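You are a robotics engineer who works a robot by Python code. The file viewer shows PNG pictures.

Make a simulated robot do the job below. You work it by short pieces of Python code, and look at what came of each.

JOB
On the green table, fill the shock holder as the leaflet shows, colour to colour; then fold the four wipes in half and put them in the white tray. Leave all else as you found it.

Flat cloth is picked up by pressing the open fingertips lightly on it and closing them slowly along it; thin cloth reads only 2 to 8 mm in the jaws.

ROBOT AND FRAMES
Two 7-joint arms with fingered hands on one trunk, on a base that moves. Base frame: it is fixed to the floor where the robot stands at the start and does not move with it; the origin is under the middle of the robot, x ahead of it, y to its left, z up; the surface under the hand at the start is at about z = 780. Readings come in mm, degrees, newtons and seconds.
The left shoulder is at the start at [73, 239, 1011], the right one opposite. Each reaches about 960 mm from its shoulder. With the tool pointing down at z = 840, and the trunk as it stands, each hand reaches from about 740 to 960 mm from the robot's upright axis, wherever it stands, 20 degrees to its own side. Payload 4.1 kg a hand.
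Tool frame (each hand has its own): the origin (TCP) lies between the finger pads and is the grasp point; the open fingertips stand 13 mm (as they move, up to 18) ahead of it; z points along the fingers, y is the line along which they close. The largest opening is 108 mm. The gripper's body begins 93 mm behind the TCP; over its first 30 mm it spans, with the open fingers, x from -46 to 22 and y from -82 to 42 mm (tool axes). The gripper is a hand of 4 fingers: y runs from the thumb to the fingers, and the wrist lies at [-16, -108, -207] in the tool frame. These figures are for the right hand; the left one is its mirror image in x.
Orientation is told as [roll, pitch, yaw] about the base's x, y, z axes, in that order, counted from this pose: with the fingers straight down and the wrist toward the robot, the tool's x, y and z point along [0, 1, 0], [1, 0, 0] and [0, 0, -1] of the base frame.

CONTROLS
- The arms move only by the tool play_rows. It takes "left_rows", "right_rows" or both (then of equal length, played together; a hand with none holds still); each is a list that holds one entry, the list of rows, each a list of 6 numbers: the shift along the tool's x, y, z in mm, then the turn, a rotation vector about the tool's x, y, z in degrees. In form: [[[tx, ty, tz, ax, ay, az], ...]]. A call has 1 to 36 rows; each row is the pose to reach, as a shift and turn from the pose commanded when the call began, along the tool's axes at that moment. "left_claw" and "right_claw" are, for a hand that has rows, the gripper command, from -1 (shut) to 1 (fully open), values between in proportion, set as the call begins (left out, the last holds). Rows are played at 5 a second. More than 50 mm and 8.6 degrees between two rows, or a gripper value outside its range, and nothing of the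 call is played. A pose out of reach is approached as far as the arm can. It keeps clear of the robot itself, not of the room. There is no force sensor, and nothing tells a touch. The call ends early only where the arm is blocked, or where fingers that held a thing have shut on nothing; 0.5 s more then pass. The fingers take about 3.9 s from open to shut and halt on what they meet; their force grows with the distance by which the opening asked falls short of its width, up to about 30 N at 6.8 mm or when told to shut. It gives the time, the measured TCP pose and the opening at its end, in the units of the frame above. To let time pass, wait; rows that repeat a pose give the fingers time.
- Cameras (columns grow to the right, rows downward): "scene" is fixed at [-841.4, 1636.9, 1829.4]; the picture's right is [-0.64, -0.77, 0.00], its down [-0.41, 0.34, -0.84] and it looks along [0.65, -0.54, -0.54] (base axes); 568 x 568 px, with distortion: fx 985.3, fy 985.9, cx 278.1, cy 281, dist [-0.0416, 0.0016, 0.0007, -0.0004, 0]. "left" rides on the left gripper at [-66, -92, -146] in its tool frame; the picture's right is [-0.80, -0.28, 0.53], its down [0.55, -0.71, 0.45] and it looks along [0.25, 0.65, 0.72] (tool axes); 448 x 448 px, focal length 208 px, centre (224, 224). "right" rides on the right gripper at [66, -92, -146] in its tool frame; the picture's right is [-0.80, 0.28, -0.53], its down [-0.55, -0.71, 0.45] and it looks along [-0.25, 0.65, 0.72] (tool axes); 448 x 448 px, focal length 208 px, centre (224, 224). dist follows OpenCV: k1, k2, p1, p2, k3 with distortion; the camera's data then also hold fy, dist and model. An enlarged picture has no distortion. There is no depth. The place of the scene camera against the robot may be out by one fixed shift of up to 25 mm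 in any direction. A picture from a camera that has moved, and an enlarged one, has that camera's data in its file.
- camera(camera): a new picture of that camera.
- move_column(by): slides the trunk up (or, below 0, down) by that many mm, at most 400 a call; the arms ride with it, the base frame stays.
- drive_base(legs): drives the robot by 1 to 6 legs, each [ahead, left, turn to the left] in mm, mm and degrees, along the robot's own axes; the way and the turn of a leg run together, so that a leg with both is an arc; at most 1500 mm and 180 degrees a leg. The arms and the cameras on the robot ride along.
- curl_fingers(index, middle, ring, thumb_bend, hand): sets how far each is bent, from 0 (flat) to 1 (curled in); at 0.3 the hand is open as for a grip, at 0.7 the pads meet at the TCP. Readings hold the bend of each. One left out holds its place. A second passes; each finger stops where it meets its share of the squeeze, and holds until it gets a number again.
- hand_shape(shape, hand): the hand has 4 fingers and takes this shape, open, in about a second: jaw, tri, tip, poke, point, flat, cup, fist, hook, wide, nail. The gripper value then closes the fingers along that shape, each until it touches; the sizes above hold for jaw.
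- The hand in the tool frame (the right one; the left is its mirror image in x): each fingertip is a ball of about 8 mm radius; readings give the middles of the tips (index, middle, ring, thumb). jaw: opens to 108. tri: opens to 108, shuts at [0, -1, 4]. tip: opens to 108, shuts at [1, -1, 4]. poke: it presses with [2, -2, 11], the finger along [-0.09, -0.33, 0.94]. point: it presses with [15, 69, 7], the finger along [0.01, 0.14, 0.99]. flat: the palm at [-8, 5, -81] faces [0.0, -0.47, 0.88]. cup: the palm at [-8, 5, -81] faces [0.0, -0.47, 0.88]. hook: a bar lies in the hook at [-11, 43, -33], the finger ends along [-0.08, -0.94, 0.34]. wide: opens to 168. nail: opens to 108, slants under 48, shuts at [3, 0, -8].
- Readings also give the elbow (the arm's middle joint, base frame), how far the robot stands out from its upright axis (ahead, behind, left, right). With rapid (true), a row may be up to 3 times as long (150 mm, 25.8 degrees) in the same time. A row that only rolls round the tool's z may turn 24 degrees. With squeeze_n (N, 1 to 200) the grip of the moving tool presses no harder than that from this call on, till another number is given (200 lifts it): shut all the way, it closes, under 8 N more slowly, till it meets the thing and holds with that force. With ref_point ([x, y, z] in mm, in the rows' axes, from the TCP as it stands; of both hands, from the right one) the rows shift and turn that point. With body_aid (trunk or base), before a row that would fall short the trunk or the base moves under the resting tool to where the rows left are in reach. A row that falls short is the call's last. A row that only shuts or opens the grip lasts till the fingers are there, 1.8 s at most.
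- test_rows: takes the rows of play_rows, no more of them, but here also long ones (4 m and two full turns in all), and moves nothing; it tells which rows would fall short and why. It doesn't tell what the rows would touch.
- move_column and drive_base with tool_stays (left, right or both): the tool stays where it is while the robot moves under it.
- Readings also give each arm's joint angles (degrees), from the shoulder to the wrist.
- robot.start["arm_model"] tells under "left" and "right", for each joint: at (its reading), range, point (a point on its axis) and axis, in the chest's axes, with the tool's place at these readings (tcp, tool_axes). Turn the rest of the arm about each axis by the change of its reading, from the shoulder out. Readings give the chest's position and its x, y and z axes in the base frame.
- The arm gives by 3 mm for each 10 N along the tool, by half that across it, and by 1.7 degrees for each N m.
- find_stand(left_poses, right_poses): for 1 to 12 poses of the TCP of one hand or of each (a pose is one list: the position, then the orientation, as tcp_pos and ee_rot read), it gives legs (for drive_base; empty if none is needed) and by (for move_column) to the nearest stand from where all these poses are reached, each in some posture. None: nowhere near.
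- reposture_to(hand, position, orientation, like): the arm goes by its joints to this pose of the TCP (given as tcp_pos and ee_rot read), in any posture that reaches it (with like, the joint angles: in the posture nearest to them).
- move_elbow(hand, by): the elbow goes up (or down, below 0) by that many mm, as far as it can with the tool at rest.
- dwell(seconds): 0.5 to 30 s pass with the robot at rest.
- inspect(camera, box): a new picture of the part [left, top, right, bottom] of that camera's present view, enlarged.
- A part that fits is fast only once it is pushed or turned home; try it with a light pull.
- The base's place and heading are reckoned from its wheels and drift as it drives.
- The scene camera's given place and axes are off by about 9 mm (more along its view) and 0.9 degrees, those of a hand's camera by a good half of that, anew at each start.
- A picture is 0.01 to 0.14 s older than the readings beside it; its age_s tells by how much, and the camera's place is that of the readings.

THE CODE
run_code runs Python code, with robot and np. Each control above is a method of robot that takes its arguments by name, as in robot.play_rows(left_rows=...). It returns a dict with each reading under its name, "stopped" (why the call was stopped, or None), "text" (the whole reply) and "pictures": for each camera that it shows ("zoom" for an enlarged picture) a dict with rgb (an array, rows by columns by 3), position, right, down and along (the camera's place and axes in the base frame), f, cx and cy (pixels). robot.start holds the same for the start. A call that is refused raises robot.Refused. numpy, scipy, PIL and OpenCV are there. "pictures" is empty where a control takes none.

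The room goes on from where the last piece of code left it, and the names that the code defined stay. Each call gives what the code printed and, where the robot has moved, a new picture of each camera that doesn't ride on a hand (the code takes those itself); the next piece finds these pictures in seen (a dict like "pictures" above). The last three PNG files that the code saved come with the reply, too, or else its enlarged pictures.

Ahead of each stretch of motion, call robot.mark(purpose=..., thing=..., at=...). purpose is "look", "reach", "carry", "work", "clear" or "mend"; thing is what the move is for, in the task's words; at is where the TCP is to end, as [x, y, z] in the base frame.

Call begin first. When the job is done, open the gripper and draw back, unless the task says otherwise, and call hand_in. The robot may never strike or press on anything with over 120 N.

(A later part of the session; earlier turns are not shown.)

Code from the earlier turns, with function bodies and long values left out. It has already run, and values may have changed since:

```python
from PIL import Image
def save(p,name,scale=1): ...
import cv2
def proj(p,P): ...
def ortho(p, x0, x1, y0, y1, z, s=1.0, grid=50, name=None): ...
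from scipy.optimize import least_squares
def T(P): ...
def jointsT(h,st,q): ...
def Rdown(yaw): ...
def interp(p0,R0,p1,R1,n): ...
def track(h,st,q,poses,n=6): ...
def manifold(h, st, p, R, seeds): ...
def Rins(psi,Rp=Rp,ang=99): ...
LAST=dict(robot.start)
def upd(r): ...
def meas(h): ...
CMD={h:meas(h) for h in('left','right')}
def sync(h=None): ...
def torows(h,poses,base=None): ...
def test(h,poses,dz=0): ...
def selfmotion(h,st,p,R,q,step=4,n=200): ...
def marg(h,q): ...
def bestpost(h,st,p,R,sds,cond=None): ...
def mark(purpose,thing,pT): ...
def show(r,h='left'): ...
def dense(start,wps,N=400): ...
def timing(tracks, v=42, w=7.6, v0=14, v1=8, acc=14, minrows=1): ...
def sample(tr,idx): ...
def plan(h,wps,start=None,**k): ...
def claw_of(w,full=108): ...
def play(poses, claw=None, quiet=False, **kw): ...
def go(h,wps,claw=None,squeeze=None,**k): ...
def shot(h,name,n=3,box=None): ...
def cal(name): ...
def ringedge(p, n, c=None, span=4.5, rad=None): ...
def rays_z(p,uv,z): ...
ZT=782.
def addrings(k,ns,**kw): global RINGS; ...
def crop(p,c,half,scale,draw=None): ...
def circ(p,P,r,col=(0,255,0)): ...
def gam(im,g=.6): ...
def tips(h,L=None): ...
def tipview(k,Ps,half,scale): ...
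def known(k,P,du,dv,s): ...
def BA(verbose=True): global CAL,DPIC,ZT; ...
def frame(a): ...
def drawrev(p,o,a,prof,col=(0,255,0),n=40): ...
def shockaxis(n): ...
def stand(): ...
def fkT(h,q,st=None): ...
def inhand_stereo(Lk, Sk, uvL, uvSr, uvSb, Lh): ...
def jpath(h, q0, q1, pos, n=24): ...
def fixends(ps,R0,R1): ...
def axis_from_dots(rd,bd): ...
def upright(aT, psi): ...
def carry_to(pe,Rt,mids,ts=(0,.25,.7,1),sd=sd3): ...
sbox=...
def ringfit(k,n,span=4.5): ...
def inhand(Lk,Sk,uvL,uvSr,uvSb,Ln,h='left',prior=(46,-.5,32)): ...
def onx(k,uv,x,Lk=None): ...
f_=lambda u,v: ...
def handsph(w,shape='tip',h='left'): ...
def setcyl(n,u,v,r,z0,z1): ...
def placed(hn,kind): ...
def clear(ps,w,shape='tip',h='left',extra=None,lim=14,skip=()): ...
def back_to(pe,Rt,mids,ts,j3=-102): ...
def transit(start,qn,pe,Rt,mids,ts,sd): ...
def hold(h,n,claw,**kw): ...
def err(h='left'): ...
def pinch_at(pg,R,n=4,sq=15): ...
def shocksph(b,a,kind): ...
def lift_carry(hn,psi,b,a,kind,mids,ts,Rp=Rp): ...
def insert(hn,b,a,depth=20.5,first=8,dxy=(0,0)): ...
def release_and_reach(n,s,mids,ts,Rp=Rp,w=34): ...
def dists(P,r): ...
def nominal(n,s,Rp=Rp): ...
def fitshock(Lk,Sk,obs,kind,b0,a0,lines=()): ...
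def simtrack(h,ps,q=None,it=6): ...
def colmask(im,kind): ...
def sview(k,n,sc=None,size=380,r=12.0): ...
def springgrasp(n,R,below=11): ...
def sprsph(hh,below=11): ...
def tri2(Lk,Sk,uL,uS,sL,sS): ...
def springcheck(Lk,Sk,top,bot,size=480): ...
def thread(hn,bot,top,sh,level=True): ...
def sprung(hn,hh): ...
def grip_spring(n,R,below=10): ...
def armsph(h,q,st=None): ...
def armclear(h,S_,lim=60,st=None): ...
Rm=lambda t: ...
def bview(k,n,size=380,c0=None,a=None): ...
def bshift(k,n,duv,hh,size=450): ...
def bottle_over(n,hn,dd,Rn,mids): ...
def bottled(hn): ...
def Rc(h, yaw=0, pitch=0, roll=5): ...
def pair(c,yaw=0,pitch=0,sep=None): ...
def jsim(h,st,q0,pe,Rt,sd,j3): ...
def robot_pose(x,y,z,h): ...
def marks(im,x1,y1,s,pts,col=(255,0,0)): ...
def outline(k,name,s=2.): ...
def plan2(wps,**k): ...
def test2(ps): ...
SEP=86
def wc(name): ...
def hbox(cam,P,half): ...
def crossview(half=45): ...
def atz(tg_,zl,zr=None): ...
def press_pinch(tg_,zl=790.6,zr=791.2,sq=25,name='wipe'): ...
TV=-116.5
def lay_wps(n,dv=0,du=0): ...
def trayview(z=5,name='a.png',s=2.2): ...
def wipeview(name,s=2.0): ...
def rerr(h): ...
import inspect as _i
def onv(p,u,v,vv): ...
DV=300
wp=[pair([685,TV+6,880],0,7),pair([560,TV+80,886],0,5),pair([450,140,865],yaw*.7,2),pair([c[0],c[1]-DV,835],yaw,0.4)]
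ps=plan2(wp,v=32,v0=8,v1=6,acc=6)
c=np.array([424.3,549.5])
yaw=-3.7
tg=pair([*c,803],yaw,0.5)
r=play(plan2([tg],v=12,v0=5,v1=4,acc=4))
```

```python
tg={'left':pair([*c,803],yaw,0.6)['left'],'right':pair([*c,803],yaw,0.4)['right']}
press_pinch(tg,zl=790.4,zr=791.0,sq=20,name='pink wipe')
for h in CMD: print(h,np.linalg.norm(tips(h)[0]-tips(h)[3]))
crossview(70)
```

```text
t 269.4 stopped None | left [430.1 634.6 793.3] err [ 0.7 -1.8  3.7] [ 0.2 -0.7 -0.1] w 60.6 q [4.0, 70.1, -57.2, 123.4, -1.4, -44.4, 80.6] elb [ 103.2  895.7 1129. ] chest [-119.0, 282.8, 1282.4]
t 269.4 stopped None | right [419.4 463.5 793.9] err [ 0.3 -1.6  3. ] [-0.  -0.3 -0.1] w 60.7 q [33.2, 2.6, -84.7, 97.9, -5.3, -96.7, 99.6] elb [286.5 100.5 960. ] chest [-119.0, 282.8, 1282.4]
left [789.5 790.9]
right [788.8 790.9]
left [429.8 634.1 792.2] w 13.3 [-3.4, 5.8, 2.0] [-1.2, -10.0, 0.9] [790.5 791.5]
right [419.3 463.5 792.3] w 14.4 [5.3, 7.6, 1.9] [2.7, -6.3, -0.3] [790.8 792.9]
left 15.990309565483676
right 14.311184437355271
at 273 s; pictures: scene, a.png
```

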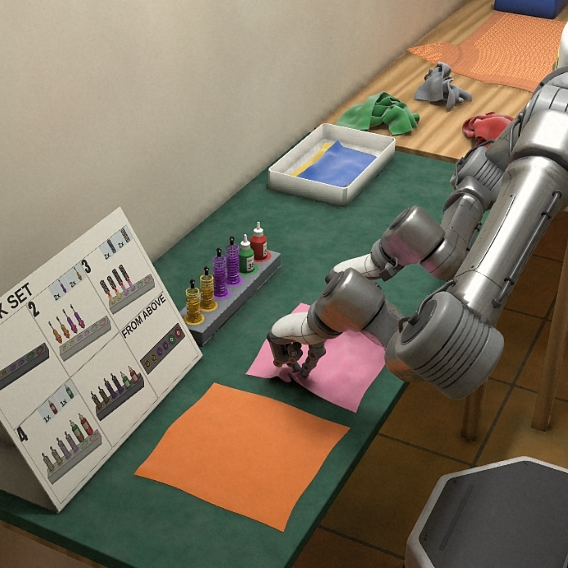

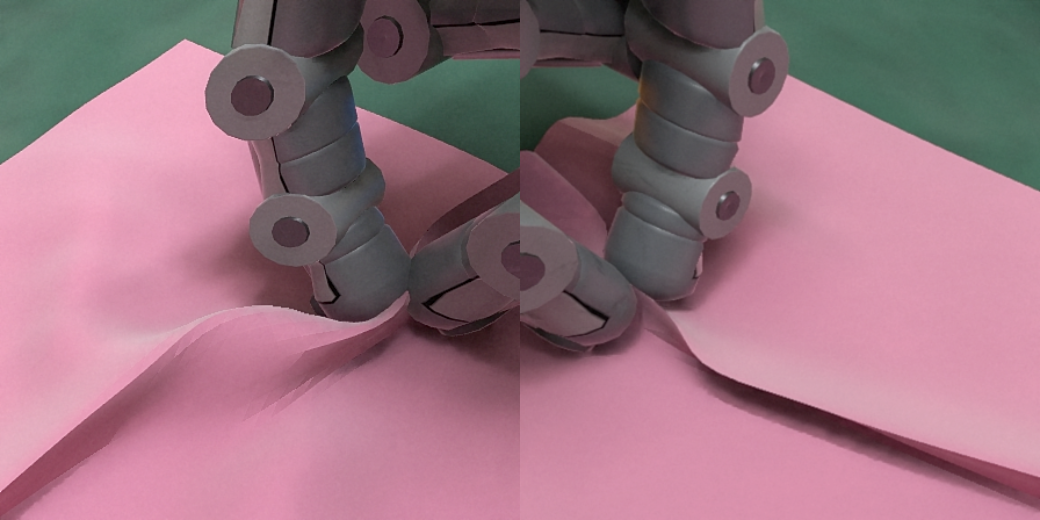

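```python
wipeview('pink')
```

```text
at 273 s; pictures: a.png
```

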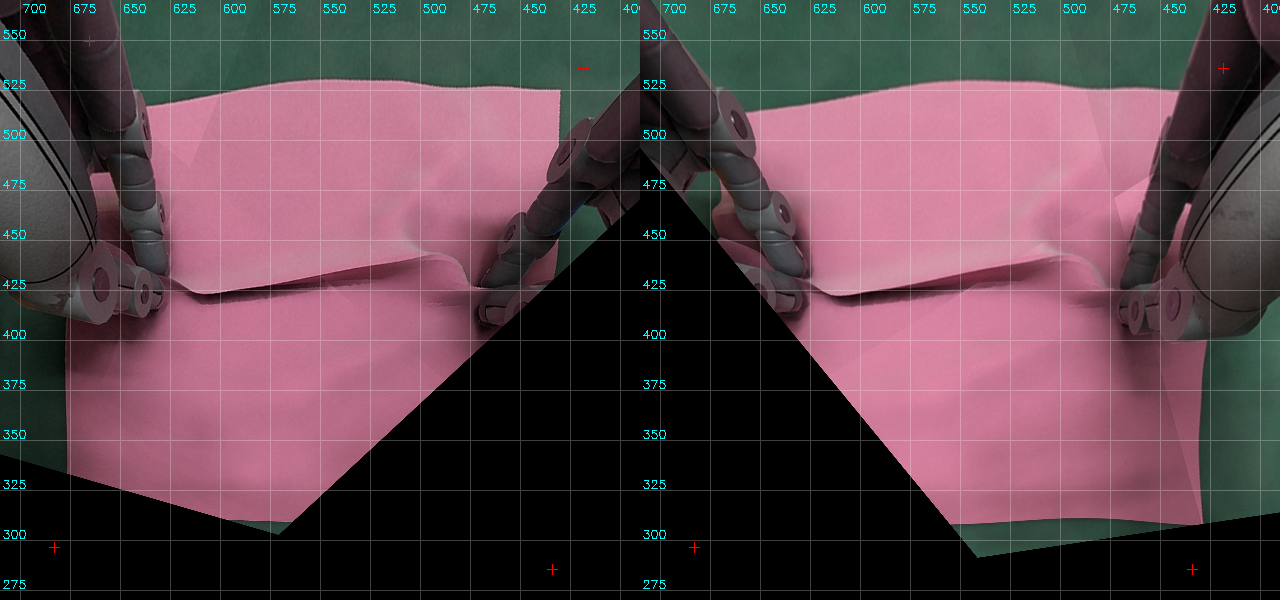

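```python
c=np.array([424.5,549.2]);yaw=-3.5
wp=[pair([*c,830],yaw,0.5,SEP+0.5),pair([c[0]+8,c[1],885],yaw*.7,5,SEP+1.5),pair([c[0]+46,c[1]-14,932],0,9,SEP+1.5)]
ps=plan2(wp,v=20,v0=5,v1=8,acc=5)
print(len(ps['left']));print(test2(ps)[:60])
mark('work','pink wipe',wp[-1]['left'][0])
r=play(ps)
for h in CMD: print(h,tips(h)[[0,3]],np.linalg.norm(tips(h)[0]-tips(h)[3]))
p=shot('scene','S',2,sbox([470,535,870],80))
save(p,'a.png',1)
```

```text
10
every row is in reach
left fingertips at the last pose, as n
t 275.9 stopped None | left [470.1 620.8 932.5] err [-0.4 -1.9  0.5] [ 0.2  0.2 -0.1] w 3.5 q [27.1, 81.0, -57.2, 138.6, 34.7, -61.8, 77.4] elb [ 180.3  910.2 1225. ] chest [-116.9, 284.3, 1281.3]
t 275.9 stopped None | right [470.5 446.1 932.1] err [-0.  -1.6  0.1] [ 0.1  0.2 -0.1] w 6.5 q [48.9, 7.4, -70.1, 112.5, 21.5, -108.0, 94.5] elb [ 377.    90.7 1035. ] chest [-116.9, 284.3, 1281.3]
left [[474.1 617.2 929.2]
 [458.7 619.5 931.7]] 15.769908052997652
right [[475.4 448.7 928.1]
 [464.5 448.3 931.8]] 11.577996372429936
at 277 s; pictures: scene, a.png
```

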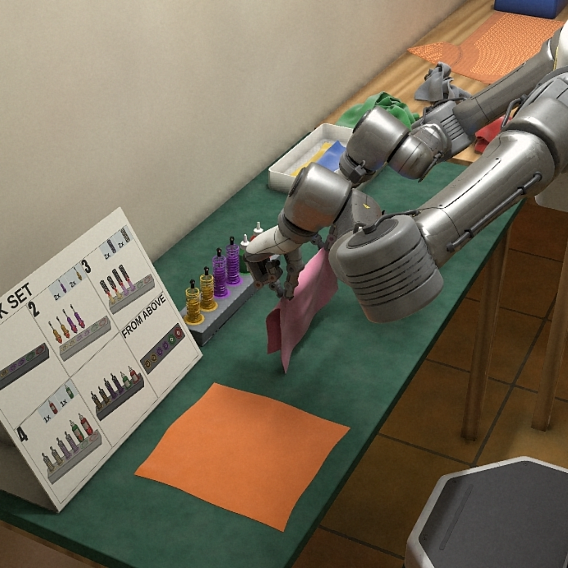

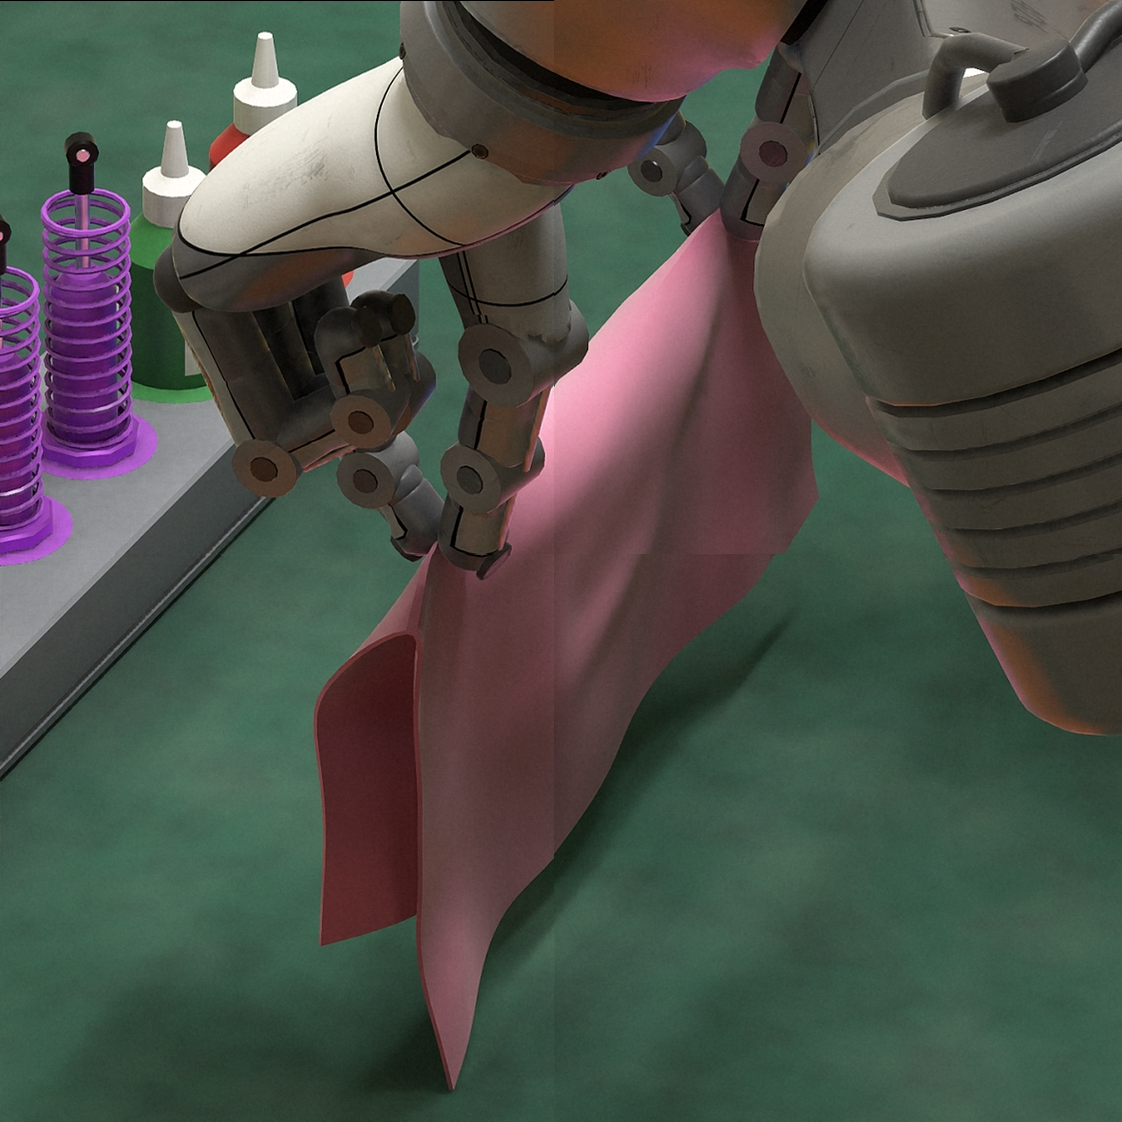

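```python
for h in CMD: print(h,meas(h)[0],CMD[h][0],np.linalg.norm(tips(h)[0]-tips(h)[3]))
print(LAST['time'],LAST['robot x, y, heading'])
p=cal('S')
for n,(x,y) in dict(nearL=(452,1089),farL=(321,945),top=(405,633),nearR=(818,495)).items():
    print(n,[onv(p,x,y,vv).round(0) for vv in ((645,655,665) if n!='nearR' else (405,415,425))])
print(proj(p,tips('left')[3]),proj(p,tips('right')[3]))
crossview(70)
```

```text
left [470.1 620.8 932.5] [470.5 622.7 932. ] 15.769908052997652
right [470.5 446.1 932.1] [470.5 447.7 932. ] 11.577996372429936
275.9 [-115.7, 278.9, 23.6]
nearL [array([446., 645., 786.]), array([441., 655., 795.]), array([436., 665., 803.])]
farL [array([483., 645., 818.]), array([477., 655., 826.]), array([472., 665., 835.])]
top [array([461., 645., 918.]), array([456., 655., 925.]), array([451., 665., 933.])]
nearR [array([455., 405., 821.]), array([451., 415., 828.]), array([447., 425., 835.])]
[[460.8 534. ]] [[736.3 207.2]]
at 277 s; pictures: a.png
```

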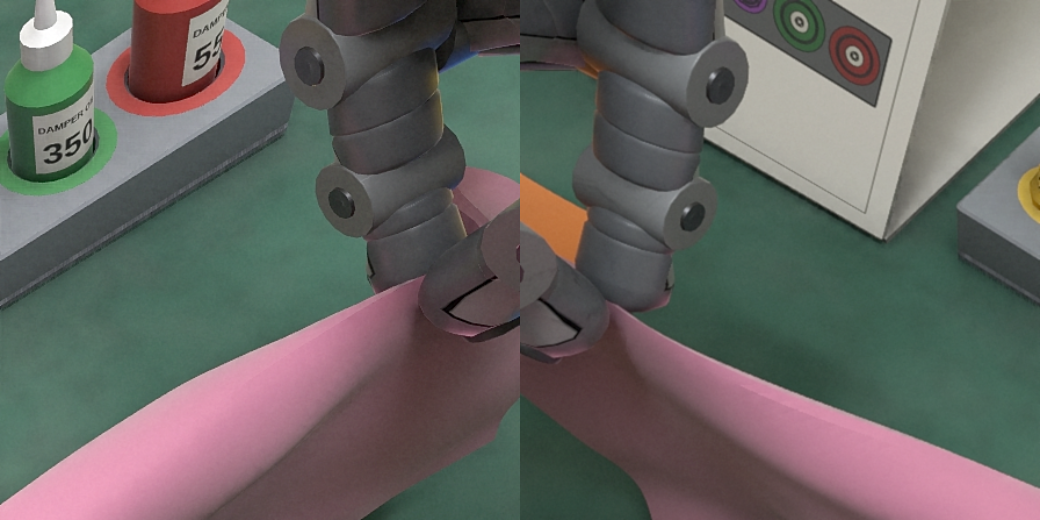

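```python
mark('carry','pink wipe',np.array([746,TV+87,810]))
r=upd(robot.drive_base(legs=[[-3,-301,0]]));print(r['stopped'],r['robot x, y, heading'],T([*r['robot x, y, heading'][:2],0]));sync()
for h in CMD: show(r,h);print(np.linalg.norm(tips(h)[0]-tips(h)[3]))
shot('left','Lt',3);shot('right','Rt',3)
Image.fromarray(np.hstack([ortho(cal('Lt'),570,860,-300,80,831,2,25),ortho(cal('Rt'),570,860,200,500,ZT+30,2,25)])).save('a.png')
```

```text
None [-0.6, 5.1, 24.2] [1.5 4.9 0. ]
t 279.6 stopped None | left [467.8 321.4 932.6] err [0. 0. 0.] [0. 0. 0.] w 1.0 q [27.1, 81.0, -57.2, 138.6, 34.6, -61.7, 77.4] elb [ 176.4  609.  1225. ] chest [2.6, 6.6, 1281.3]
14.803377992877158
t 279.6 stopped None | right [469.5 146.4 932.3] err [0. 0. 0.] [0. 0. 0.] w 6.4 q [48.9, 7.4, -70.1, 112.5, 21.5, -107.9, 94.4] elb [ 378.  -209.3 1035. ] chest [2.6, 6.6, 1281.3]
11.577996372429904
at 280 s; pictures: scene, a.png
```

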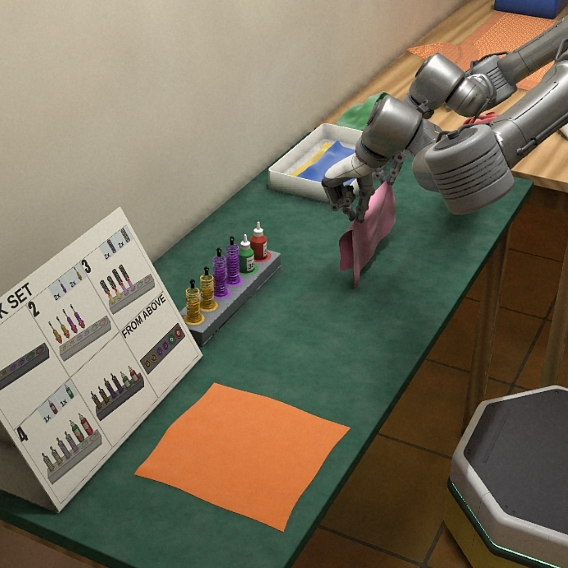

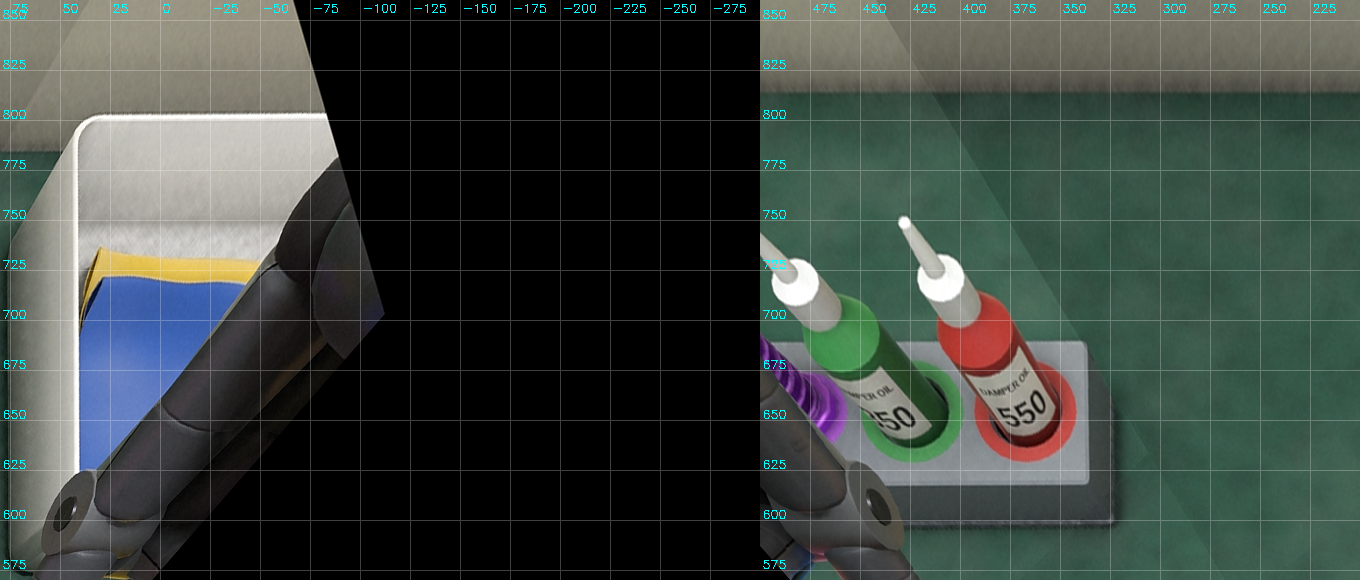

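```python
s=SEP+1.5;tv=TV+4
wp=[pair([495,100,934],0,10,s),pair([522,tv+45,932],0,11,s),pair([565,tv+8,920],0,12,s),pair([642,tv,884],0,12,s),pair([712,tv,841],0,11,s),pair([748,tv,811],0,10,s)]
ps=plan2(wp,v=23,v0=7,v1=4,acc=4)
print(len(ps['left']),test2(ps)[:40])
r=play(ps)
for h in CMD: print(h,tips(h)[[0,3]],np.linalg.norm(tips(h)[0]-tips(h)[3]))
trayview(z=14)
```

```text
29 every row is in reach
left fingertips at
t 287.2 stopped None | left [748.7 -24.9 811. ] err [ 0.7  0.1 -0. ] [0.  0.1 0. ] w 1.0 q [60.7, 11.5, -71.9, 57.7, 40.1, -58.7, 68.0] elb [ 421.7  231.6 1104. ] chest [6.2, 4.2, 1281.7]
t 287.2 stopped None | right [ 748.9 -200.2  810.5] err [ 0.9 -0.2 -0.5] [0.2 0.1 0.2] w 6.2 q [48.0, 36.7, -59.8, 75.2, 42.8, -57.0, 53.3] elb [ 377.6 -396.6 1094. ] chest [6.2, 4.2, 1281.7]
left [[751.8 -26.5 807.7]
 [737.2 -26.2 810.4]] 14.803377992877152
right [[ 753.7 -197.6  806.4]
 [ 742.9 -198.1  810.3]] 11.577996372429881
at 287 s; pictures: scene, a.png
```

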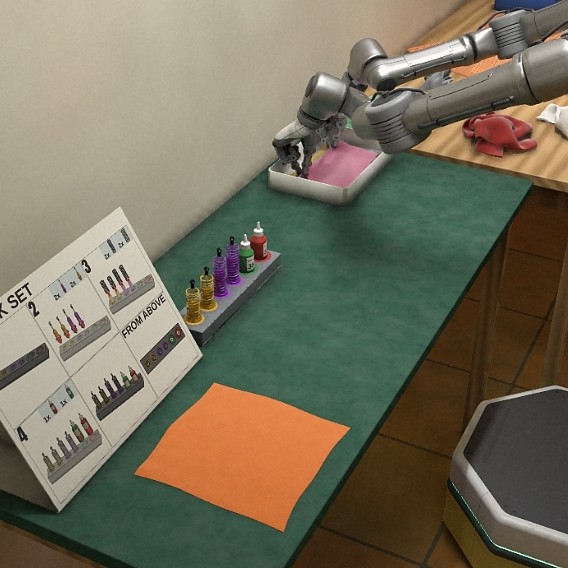

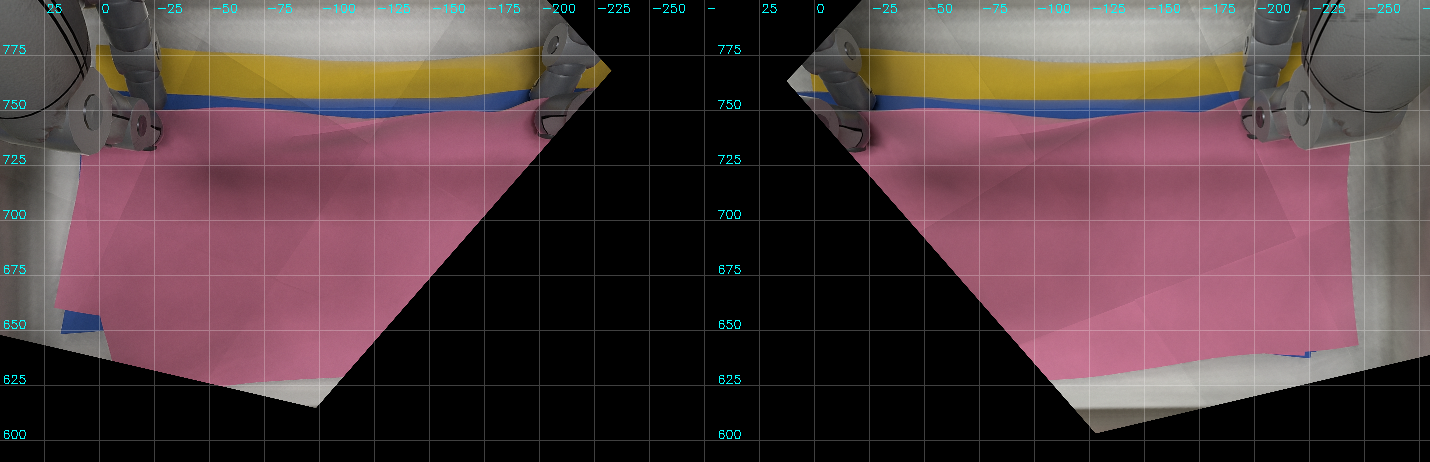

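```python
mark('reach','pink wipe',np.array([661,-36,808]))
r=hold('left',2,claw_of(17),quiet=True)
R8=Rc('left',0,9)
r=go('left',[(np.array([745,-26,829.]),R8),(np.array([700,-32,833.]),R8),(np.array([663,-36,826.]),R8),(np.array([661,-36,814.]),R8)],v=14,v0=4,v1=3,acc=4)
print(tips('left')[[0,3]],err('left'))
trayview(z=14)
```

```text
t 291.6 stopped None | left [660.8 -35.4 814. ] err [-0.2  0.6 -0. ] [0.1 0.  0.1] w 19.8 q [53.7, 17.8, -73.1, 81.7, 29.3, -70.2, 80.7] elb [ 399.  285. 1073.] chest [5.8, 4.1, 1281.4]
[[677.3 -35.9 807.5]
 [643.6 -35.8 813.7]] [-0.2  0.6 -0. ]
at 292 s; pictures: scene, a.png
```

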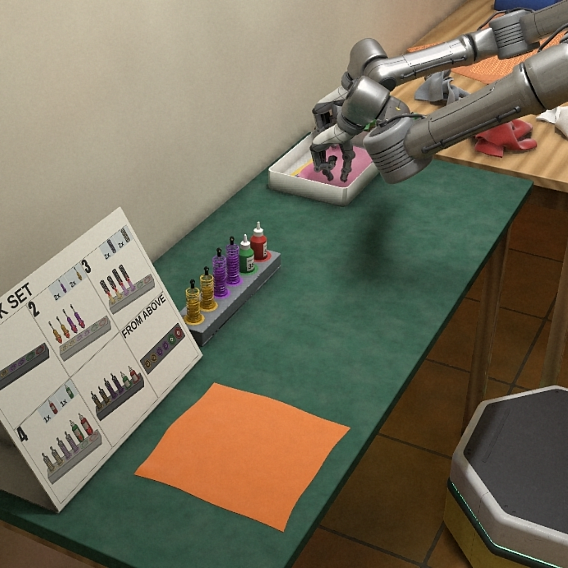

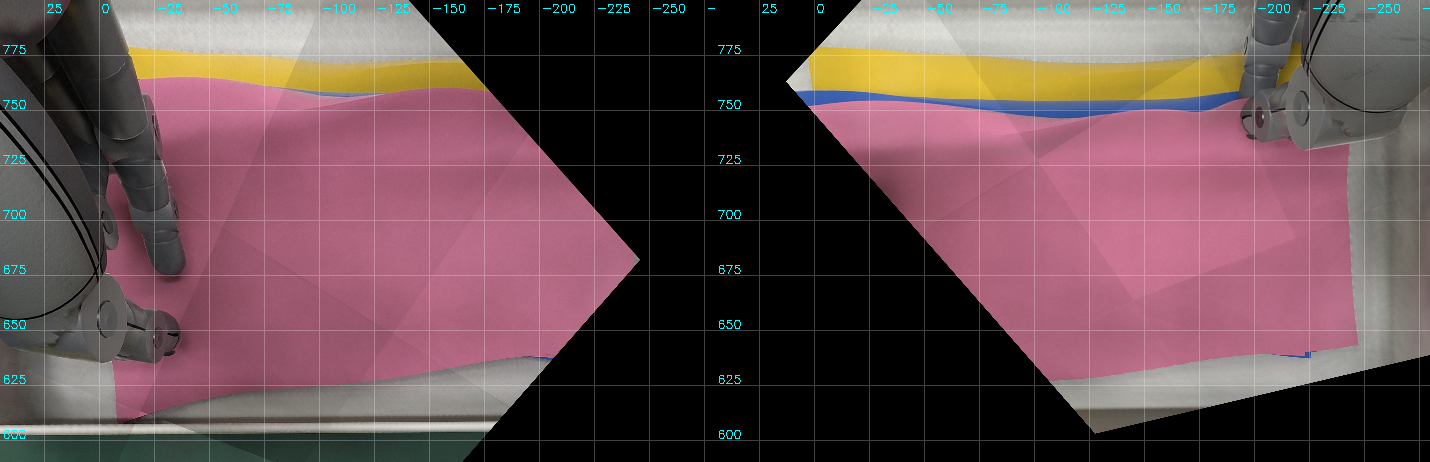

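```python
mark('work','pink wipe',np.array([700,-24,807]))
r=go('left',[(np.array([661,-36,807.]),R8)],v=4,v0=3,v1=2,acc=3)
print(tips('left')[[0,3]],err('left'))
crossview(50)
a=shot('left','tmpL',1,hbox('left',tips('left')[0],40))
Image.fromarray(cv2.resize(gam(a['rgb'],.8),(600,600))).save('b.png')
```

```text
t 292.5 stopped None | left [661.2 -36.2 807.6] err [ 0.2 -0.2  0.6] [0.1 0.1 0.1] w 19.8 q [53.3, 17.4, -73.3, 80.6, 29.0, -69.4, 80.5] elb [ 396.9  282.6 1070. ] chest [5.9, 4.1, 1281.4]
[[677.7 -36.7 801. ]
 [644.1 -36.6 807.3]] [ 0.2 -0.2  0.6]
at 293 s; pictures: scene, a.png, b.png
```

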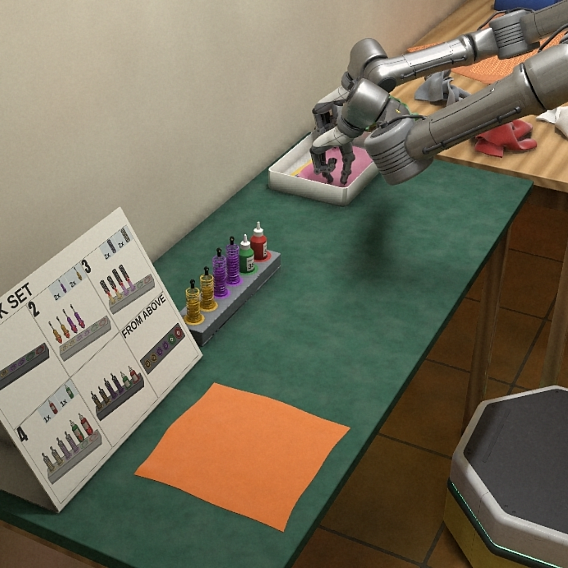

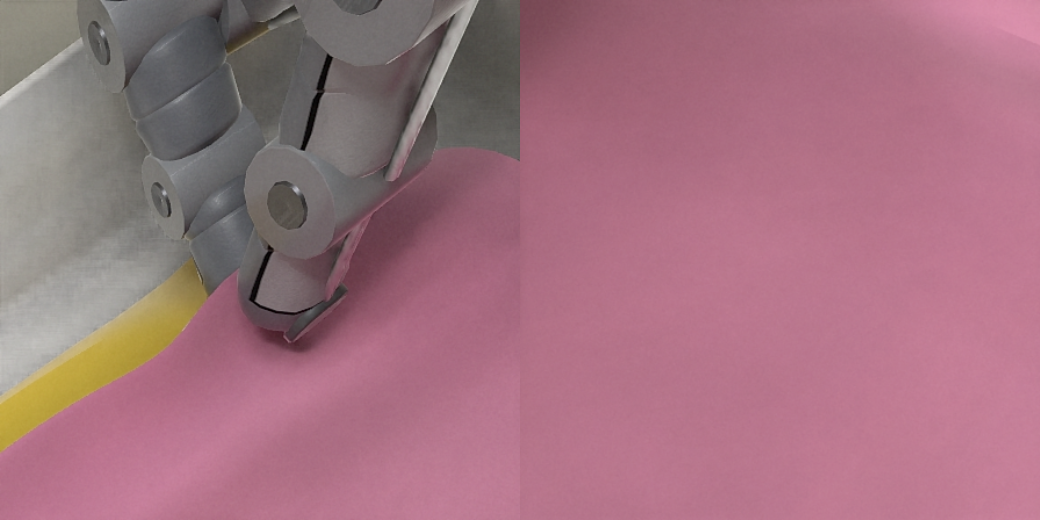

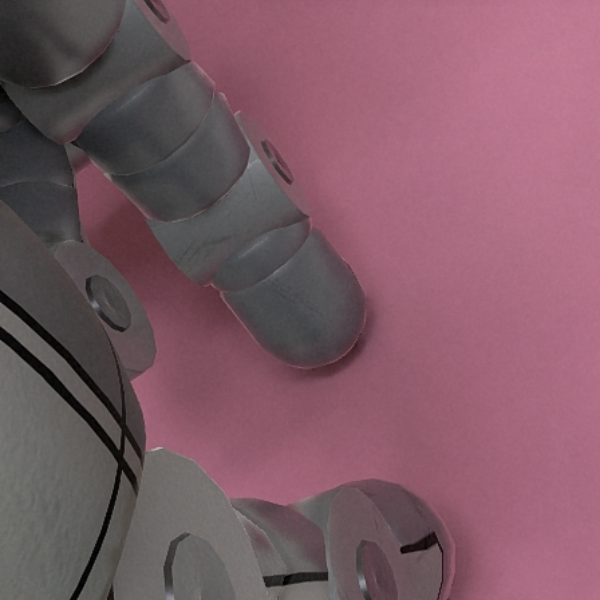

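```python
r=go('left',[(np.array([662,-35.6,805.9]),R8),(np.array([681,-28,805.9]),R8)],v=5,v0=2,v1=3,acc=2)
print(tips('left')[[0,3]],err('left'))
trayview(z=14)
```

```text
t 294.2 stopped None | left [680.8 -28.  806.2] err [-0.2  0.   0.3] [0.1 0.  0.1] w 15.6 q [54.3, 17.1, -72.7, 76.8, 30.5, -67.0, 78.1] elb [ 400.7  278.8 1075. ] chest [5.9, 4.1, 1281.4]
[[694.7 -28.5 799.6]
 [663.6 -28.4 805.9]] [-0.2  0.   0.3]
at 294 s; pictures: scene, a.png
```

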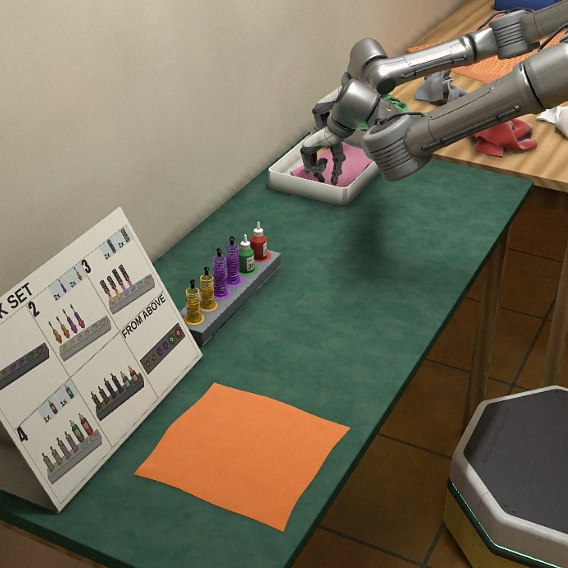

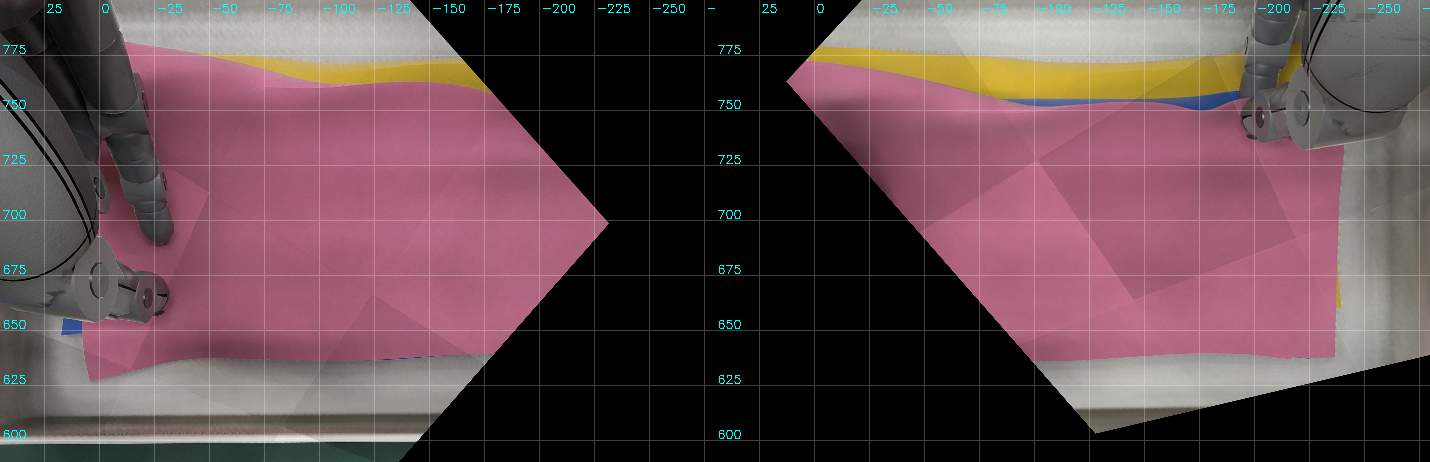

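```python
r=go('left',[(np.array([706,-22.5,805.9]),R8)],v=6,v0=3,v1=3,acc=2)
print(tips('left')[[0,3]],err('left'))
mark('clear','pink wipe',np.array([715,-30,856]))
r=hold('right',2,claw_of(18),quiet=True)
s=SEP+1.5
w1={'left':(np.array([706,-23,828.]),R8),'right':(np.array([753,-200,830.]),Rc('right',0,10))}
r=play(plan2([w1,pair([705,tv,858],0,8,s)],v=12,v0=4,v1=6,acc=4))
trayview(z=14)
save(shot('scene','S',2,sbox([700,TV,800],60)),'b.png',1)
```

```text
t 295.9 stopped None | left [705.8 -22.  806.3] err [-0.2  0.5  0.4] [0.1 0.1 0.1] w 14.4 q [56.4, 16.3, -73.0, 71.4, 33.5, -63.7, 75.5] elb [ 408.8  269.8 1085. ] chest [5.8, 4.1, 1280.9]
[[720.  -23.7 798.9]
 [688.6 -22.4 806. ]] [-0.2  0.5  0.4]
t 299.4 stopped None | left [705.2 -24.7 857.9] err [ 0.2  0.3 -0.1] [ 0.2 -0.1  0.2] w 14.6 q [58.3, 18.7, -70.4, 78.6, 33.8, -69.8, 76.4] elb [ 417.5  282.4 1103. ] chest [5.8, 3.9, 1281.9]
t 299.4 stopped None | right [ 705.1 -199.6  857.7] err [ 0.1  0.4 -0.3] [ 0.2 -0.1  0.1] w 16.1 q [44.5, 43.9, -57.9, 93.1, 38.3, -63.9, 61.2] elb [ 351.9 -443.2 1102. ] chest [5.8, 3.9, 1281.9]
at 299 s; pictures: scene, a.png, b.png
```

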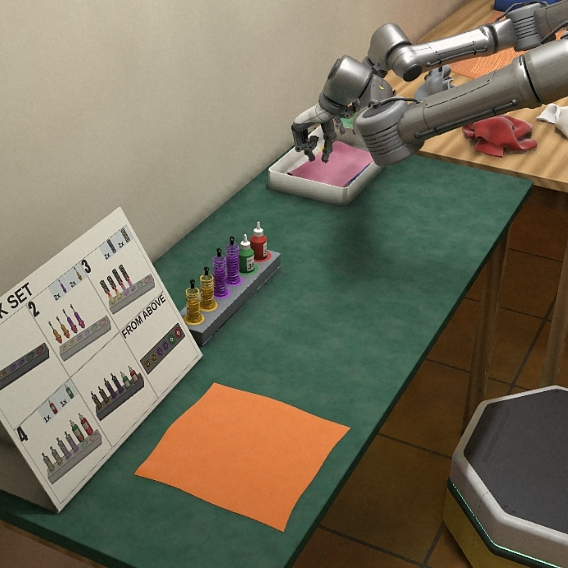

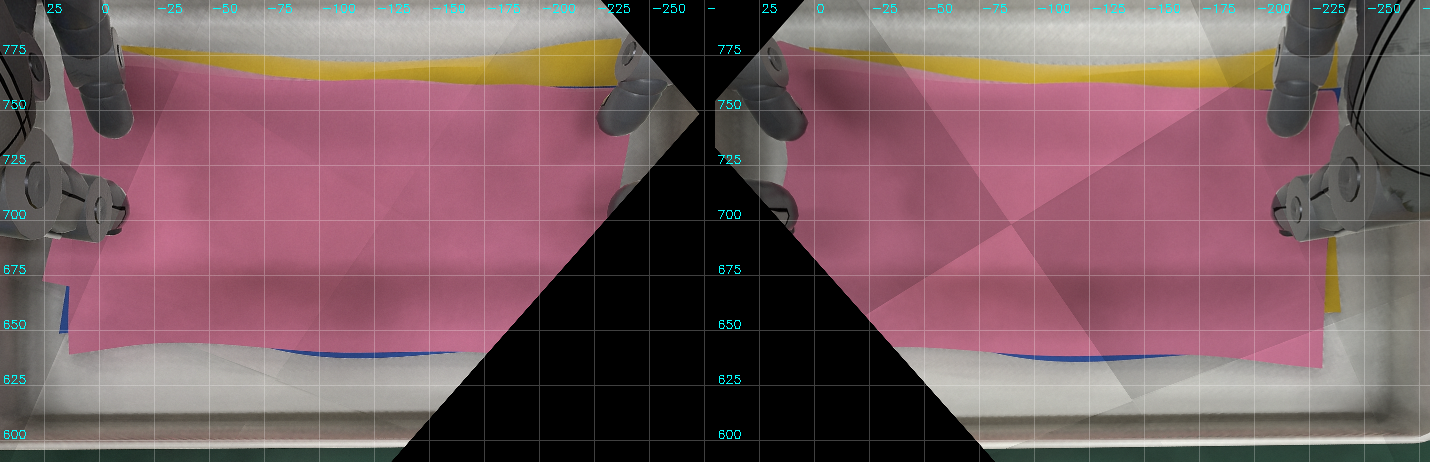

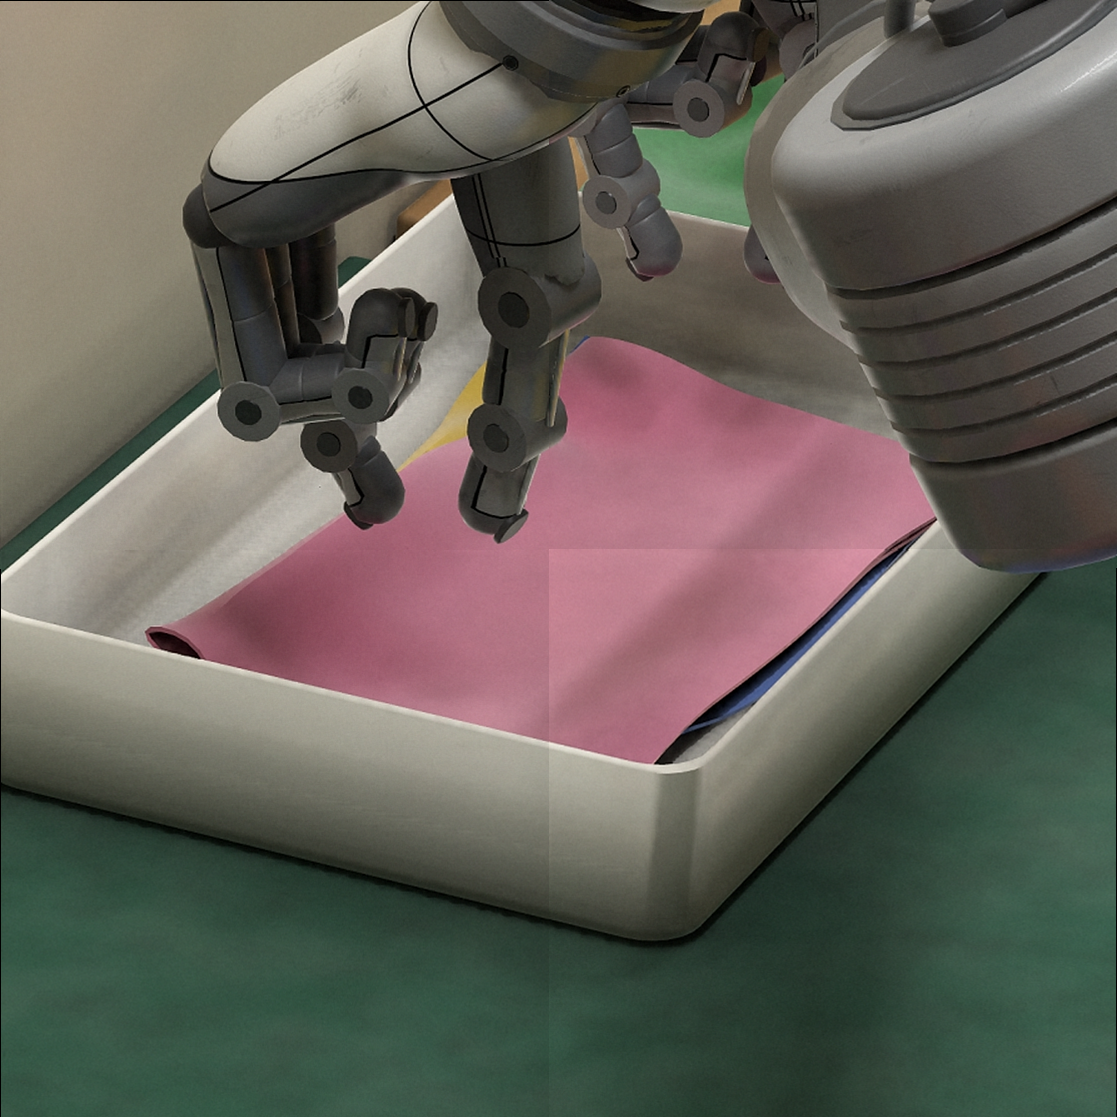

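```python
print(LAST['right_fingertips'],LAST['right_grip_width'],LAST['left_fingertips'],LAST['left_grip_width'])
a=shot('left','Lc',2,hbox('left',np.array([675,14,790.]),40))
save(dict(a,rgb=gam(a['rgb'],.8)),'b.png',1)
Image.fromarray(ortho(cal('Lc'),620,730,-30,60,788,8,10)).save('a.png');print(cal('Lc')['position'])
```

```text
[[-0.1, 17.5, 4.7], [-9.2, -4.2, -51.0], [-26.1, -7.2, -59.7], [0.7, -17.5, 2.8]] 16.1 [[-0.8, 16.4, 4.6], [9.4, -4.1, -50.6], [26.9, -7.1, -60.3], [-0.1, -16.9, 3.0]] 14.6
[ 641.   -81.6 1016.5]
at 299 s; pictures: b.png, a.png
```

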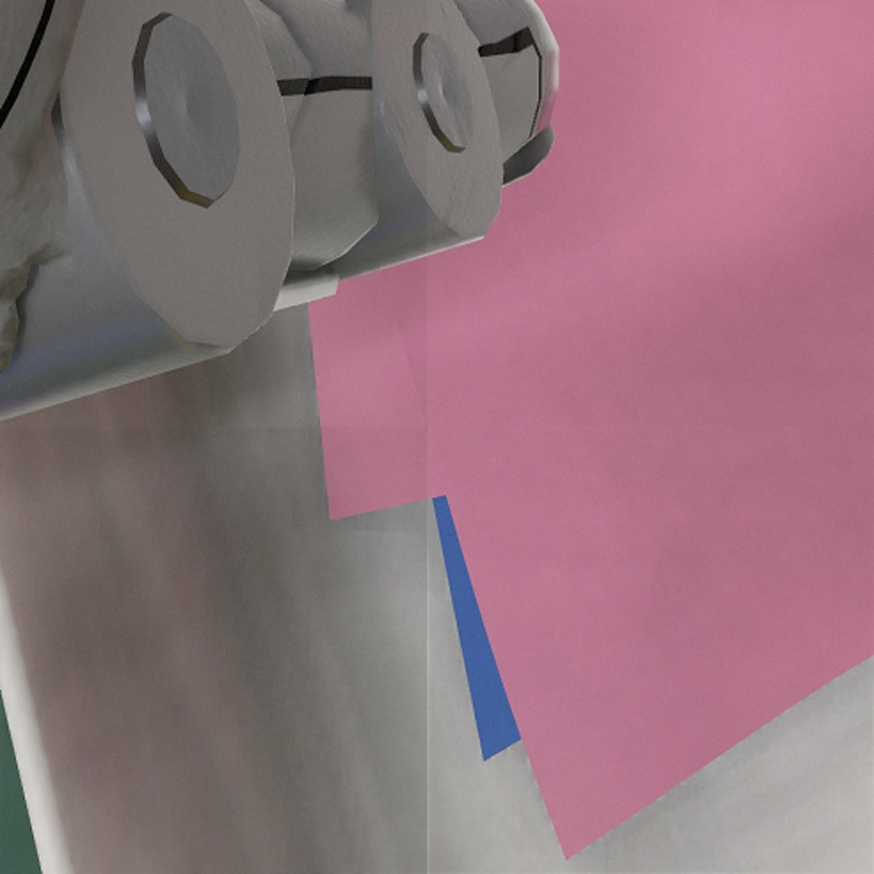

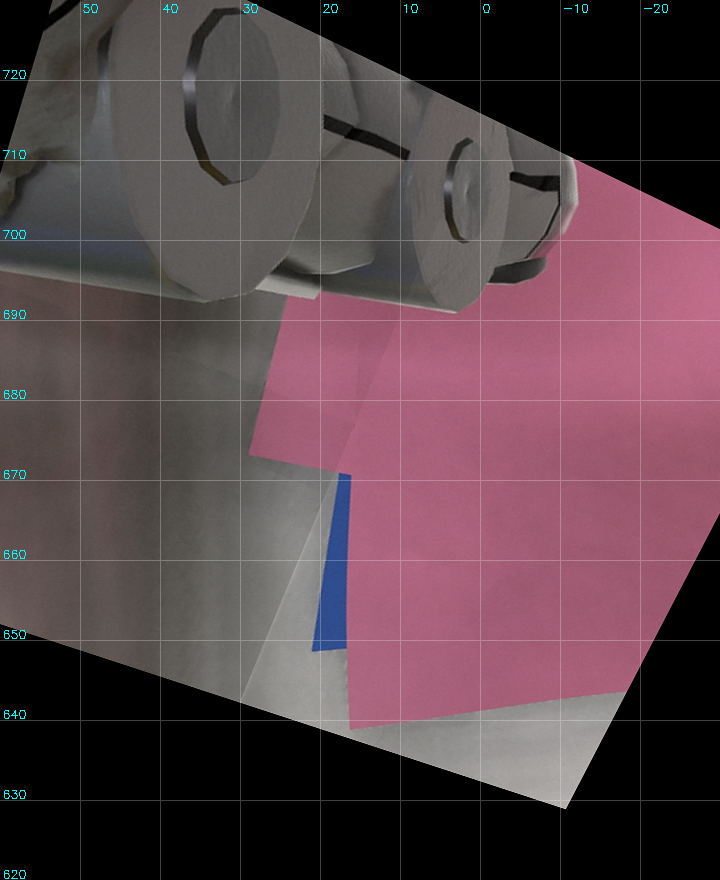

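```python
def tipsR(w):
    a=(w-16.1)/(57.8-16.1)
    return np.array([-0.1,17.5,4.7])*(1-a)+a*np.array([-0.3,38.2,5.8]),np.array([0.7,-17.5,2.8])*(1-a)+a*np.array([-4.1,-38.6,2.7])
def twotip(Pt,Pi,roll,tp=None):
    def f(x):
        i,t=tp if tp is not None else tipsR(x[2]);R=Rc('right',x[0],x[1],roll);d=R@(i-t);D=np.array(Pi,float)-Pt
        return d-D if tp is None else np.r_[d/np.linalg.norm(d)-D/np.linalg.norm(D),x[2]*1e-3]
    x=least_squares(f,[-20,-5,30]).x;i,t=tp if tp is not None else tipsR(x[2]);R=Rc('right',x[0],x[1],roll)
    return (np.array(Pt,float)-R@t,R),x
def wallgap(p,R,w,h='right'):
    S=handsph(w,'tip',h);C=p+S[:,:3]@R.T;out=[]
    for nm,ax,lo,hi in(('left',1,39.5,43),('far',0,799.5,803),('near',0,603,606.5)):
        d=np.hypot(np.maximum(0,np.maximum(lo-C[:,ax],C[:,ax]-hi)),np.maximum(0,C[:,2]-831))-S[:,3];out.append((nm,round(d.min(),1),int(d.argmin())))
    return out
for roll in (18,24,30):
    for Pt,Pi in(([684,23,794.5],[722,4,799.5]),([680,23,794.5],[749,7,800.5])):
        (p,R),x=twotip(Pt,Pi,roll);print(roll,p,x,wallgap(p,R,x[2]))
(pA,RA),xA=twotip([684,23,794.5],[722,4,799.5],24)
lp=(np.array([540,235,895.]),Rc('left',0,5))
wps=[{'left':(np.array([670,70,892.]),Rc('left',0,7)),'right':(np.array([703,-110,868.]),Rc('right',-8,3,12))},
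     {'left':(np.array([570,205,897.]),Rc('left',0,5)),'right':(pA+[0,-16,45],RA)},
     {'left':lp,'right':(pA+[0,-2,9],RA)}]
ps=plan2(wps,v=24,v0=6,v1=3,acc=5);print(len(ps['left']),test2(ps)[:300])
for i in range(len(ps['left'])):
    SL=handsph(20,'tip','left');SR=handsph(27,'tip','right');a=ps['left'][i];b=ps['right'][i]
    A=a[0]+SL[:,:3]@a[1].T;Bq=b[0]+SR[:,:3]@b[1].T
    print(i,a[0].round(),b[0].round(),(np.linalg.norm(A[:,None]-Bq[None],axis=2)-SL[:,3][:,None]-SR[:,3][None]).min().round(),wallgap(*a,20,'left')[0],wallgap(*b,27)[0])
```

```text
18 [702.   12.8 800.7] [-27.5  -9.4  23.8] [('left', np.float64(6.1), 22), ('far', np.float64(69.0), 5), ('near', np.float64(30.9), 26)]
18 [714.3  15.5 802. ] [-16.2  -6.3  52. ] [('left', np.float64(4.5), 25), ('far', np.float64(42.0), 4), ('near', np.float64(45.5), 26)]
24 [701.9  12.5 800.5] [-27.8  -9.3  23.8] [('left', np.float64(7.7), 25), ('far', np.float64(69.4), 5), ('near', np.float64(27.1), 27)]
24 [714.2  15.1 802.1] [-16.4  -6.   52. ] [('left', np.float64(4.5), 25), ('far', np.float64(42.4), 5), ('near', np.float64(42.8), 27)]
30 [701.7  12.2 800.4] [-28.1  -9.1  23.8] [('left', np.float64(7.7), 25), ('far', np.float64(69.8), 6), ('near', np.float64(21.8), 27)]
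30 [714.1  14.6 802. ] [-16.5  -5.6  52. ] [('left', np.float64(4.6), 25), ('far', np.float64(42.6), 5), ('near', np.float64(38.9), 27)]
17 every row is in reach
left fingertips at the last pose, as now bent (base frame): [[417.0, 436.0, 889.0], [397.0, 442.0, 945.0], [388.0, 459.0, 953.0], [387.0, 423.0, 894.0]]
right fingertips at the last pose, as now bent (base frame): [[658.0, 289.0, 808.0], [627.0, 260.0, 851.0], [622.0, 241.0, 85
0 [703. -18. 861.] [ 705. -193.  859.] 28.0 ('left', np.float64(53.6), 25) ('left', np.float64(222.7), 6)
1 [700.  -7. 867.] [ 705. -181.  861.] 29.0 ('left', np.float64(46.5), 6) ('left', np.float64(211.8), 6)
2 [695.   9. 874.] [ 704. -166.  864.] 31.0 ('left', np.float64(39.3), 6) ('left', np.float64(197.3), 6)
3 [688.  28. 882.] [ 704. -147.  866.] 35.0 ('left', np.float64(37.1), 6) ('left', np.float64(178.4), 25)
4 [680.  49. 888.] [ 703. -128.  867.] 40.0 ('left', np.float64(42.2), 6) ('left', np.float64(158.8), 25)
5 [670.  70. 892.] [ 703. -109.  868.] 46.0 ('left', np.float64(51.2), 6) ('left', np.float64(139.8), 25)
6 [659.  90. 893.] [703. -91. 867.] 52.0 ('left', np.float64(63.3), 6) ('left', np.float64(121.1), 25)
7 [647. 110. 894.] [703. -74. 866.] 59.0 ('left', np.float64(77.8), 6) ('left', np.float64(102.5), 25)
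8 [633. 129. 895.] [702. -57. 864.] 66.0 ('left', np.float64(93.4), 6) ('left', np.float64(84.7), 25)
9 [619. 147. 896.] [702. -42. 861.] 74.0 ('left', np.float64(109.4), 6) ('left', np.float64(67.7), 25)
10 [605. 165. 897.] [702. -28. 857.] 85.0 ('left', np.float64(125.6), 6) ('left', np.float64(52.0), 25)
11 [589. 183. 897.] [702. -16. 852.] 98.0 ('left', np.float64(141.8), 6) ('left', np.float64(37.9), 25)
12 [574. 200. 897.] [702.  -5. 847.] 110.0 ('left', np.float64(157.8), 6) ('left', np.float64(25.9), 25)
13 [561. 214. 897.] [702.   2. 837.] 120.0 ('left', np.float64(171.1), 6) ('left', np.float64(17.5), 25)
14 [551. 225. 896.] [702.   7. 824.] 127.0 ('left', np.float64(180.6), 6) ('left', np.float64(12.9), 25)
15 [544. 231. 895.] [702.   9. 815.] 132.0 ('left', np.float64(186.8), 6) ('left', np.float64(10.3), 25)
16 [540. 235. 895.] [702.  11. 810.] 135.0 ('left', np.float64(190.2), 6) ('left', np.float64(9.0), 25)
at 299 s; pictures: scene
```

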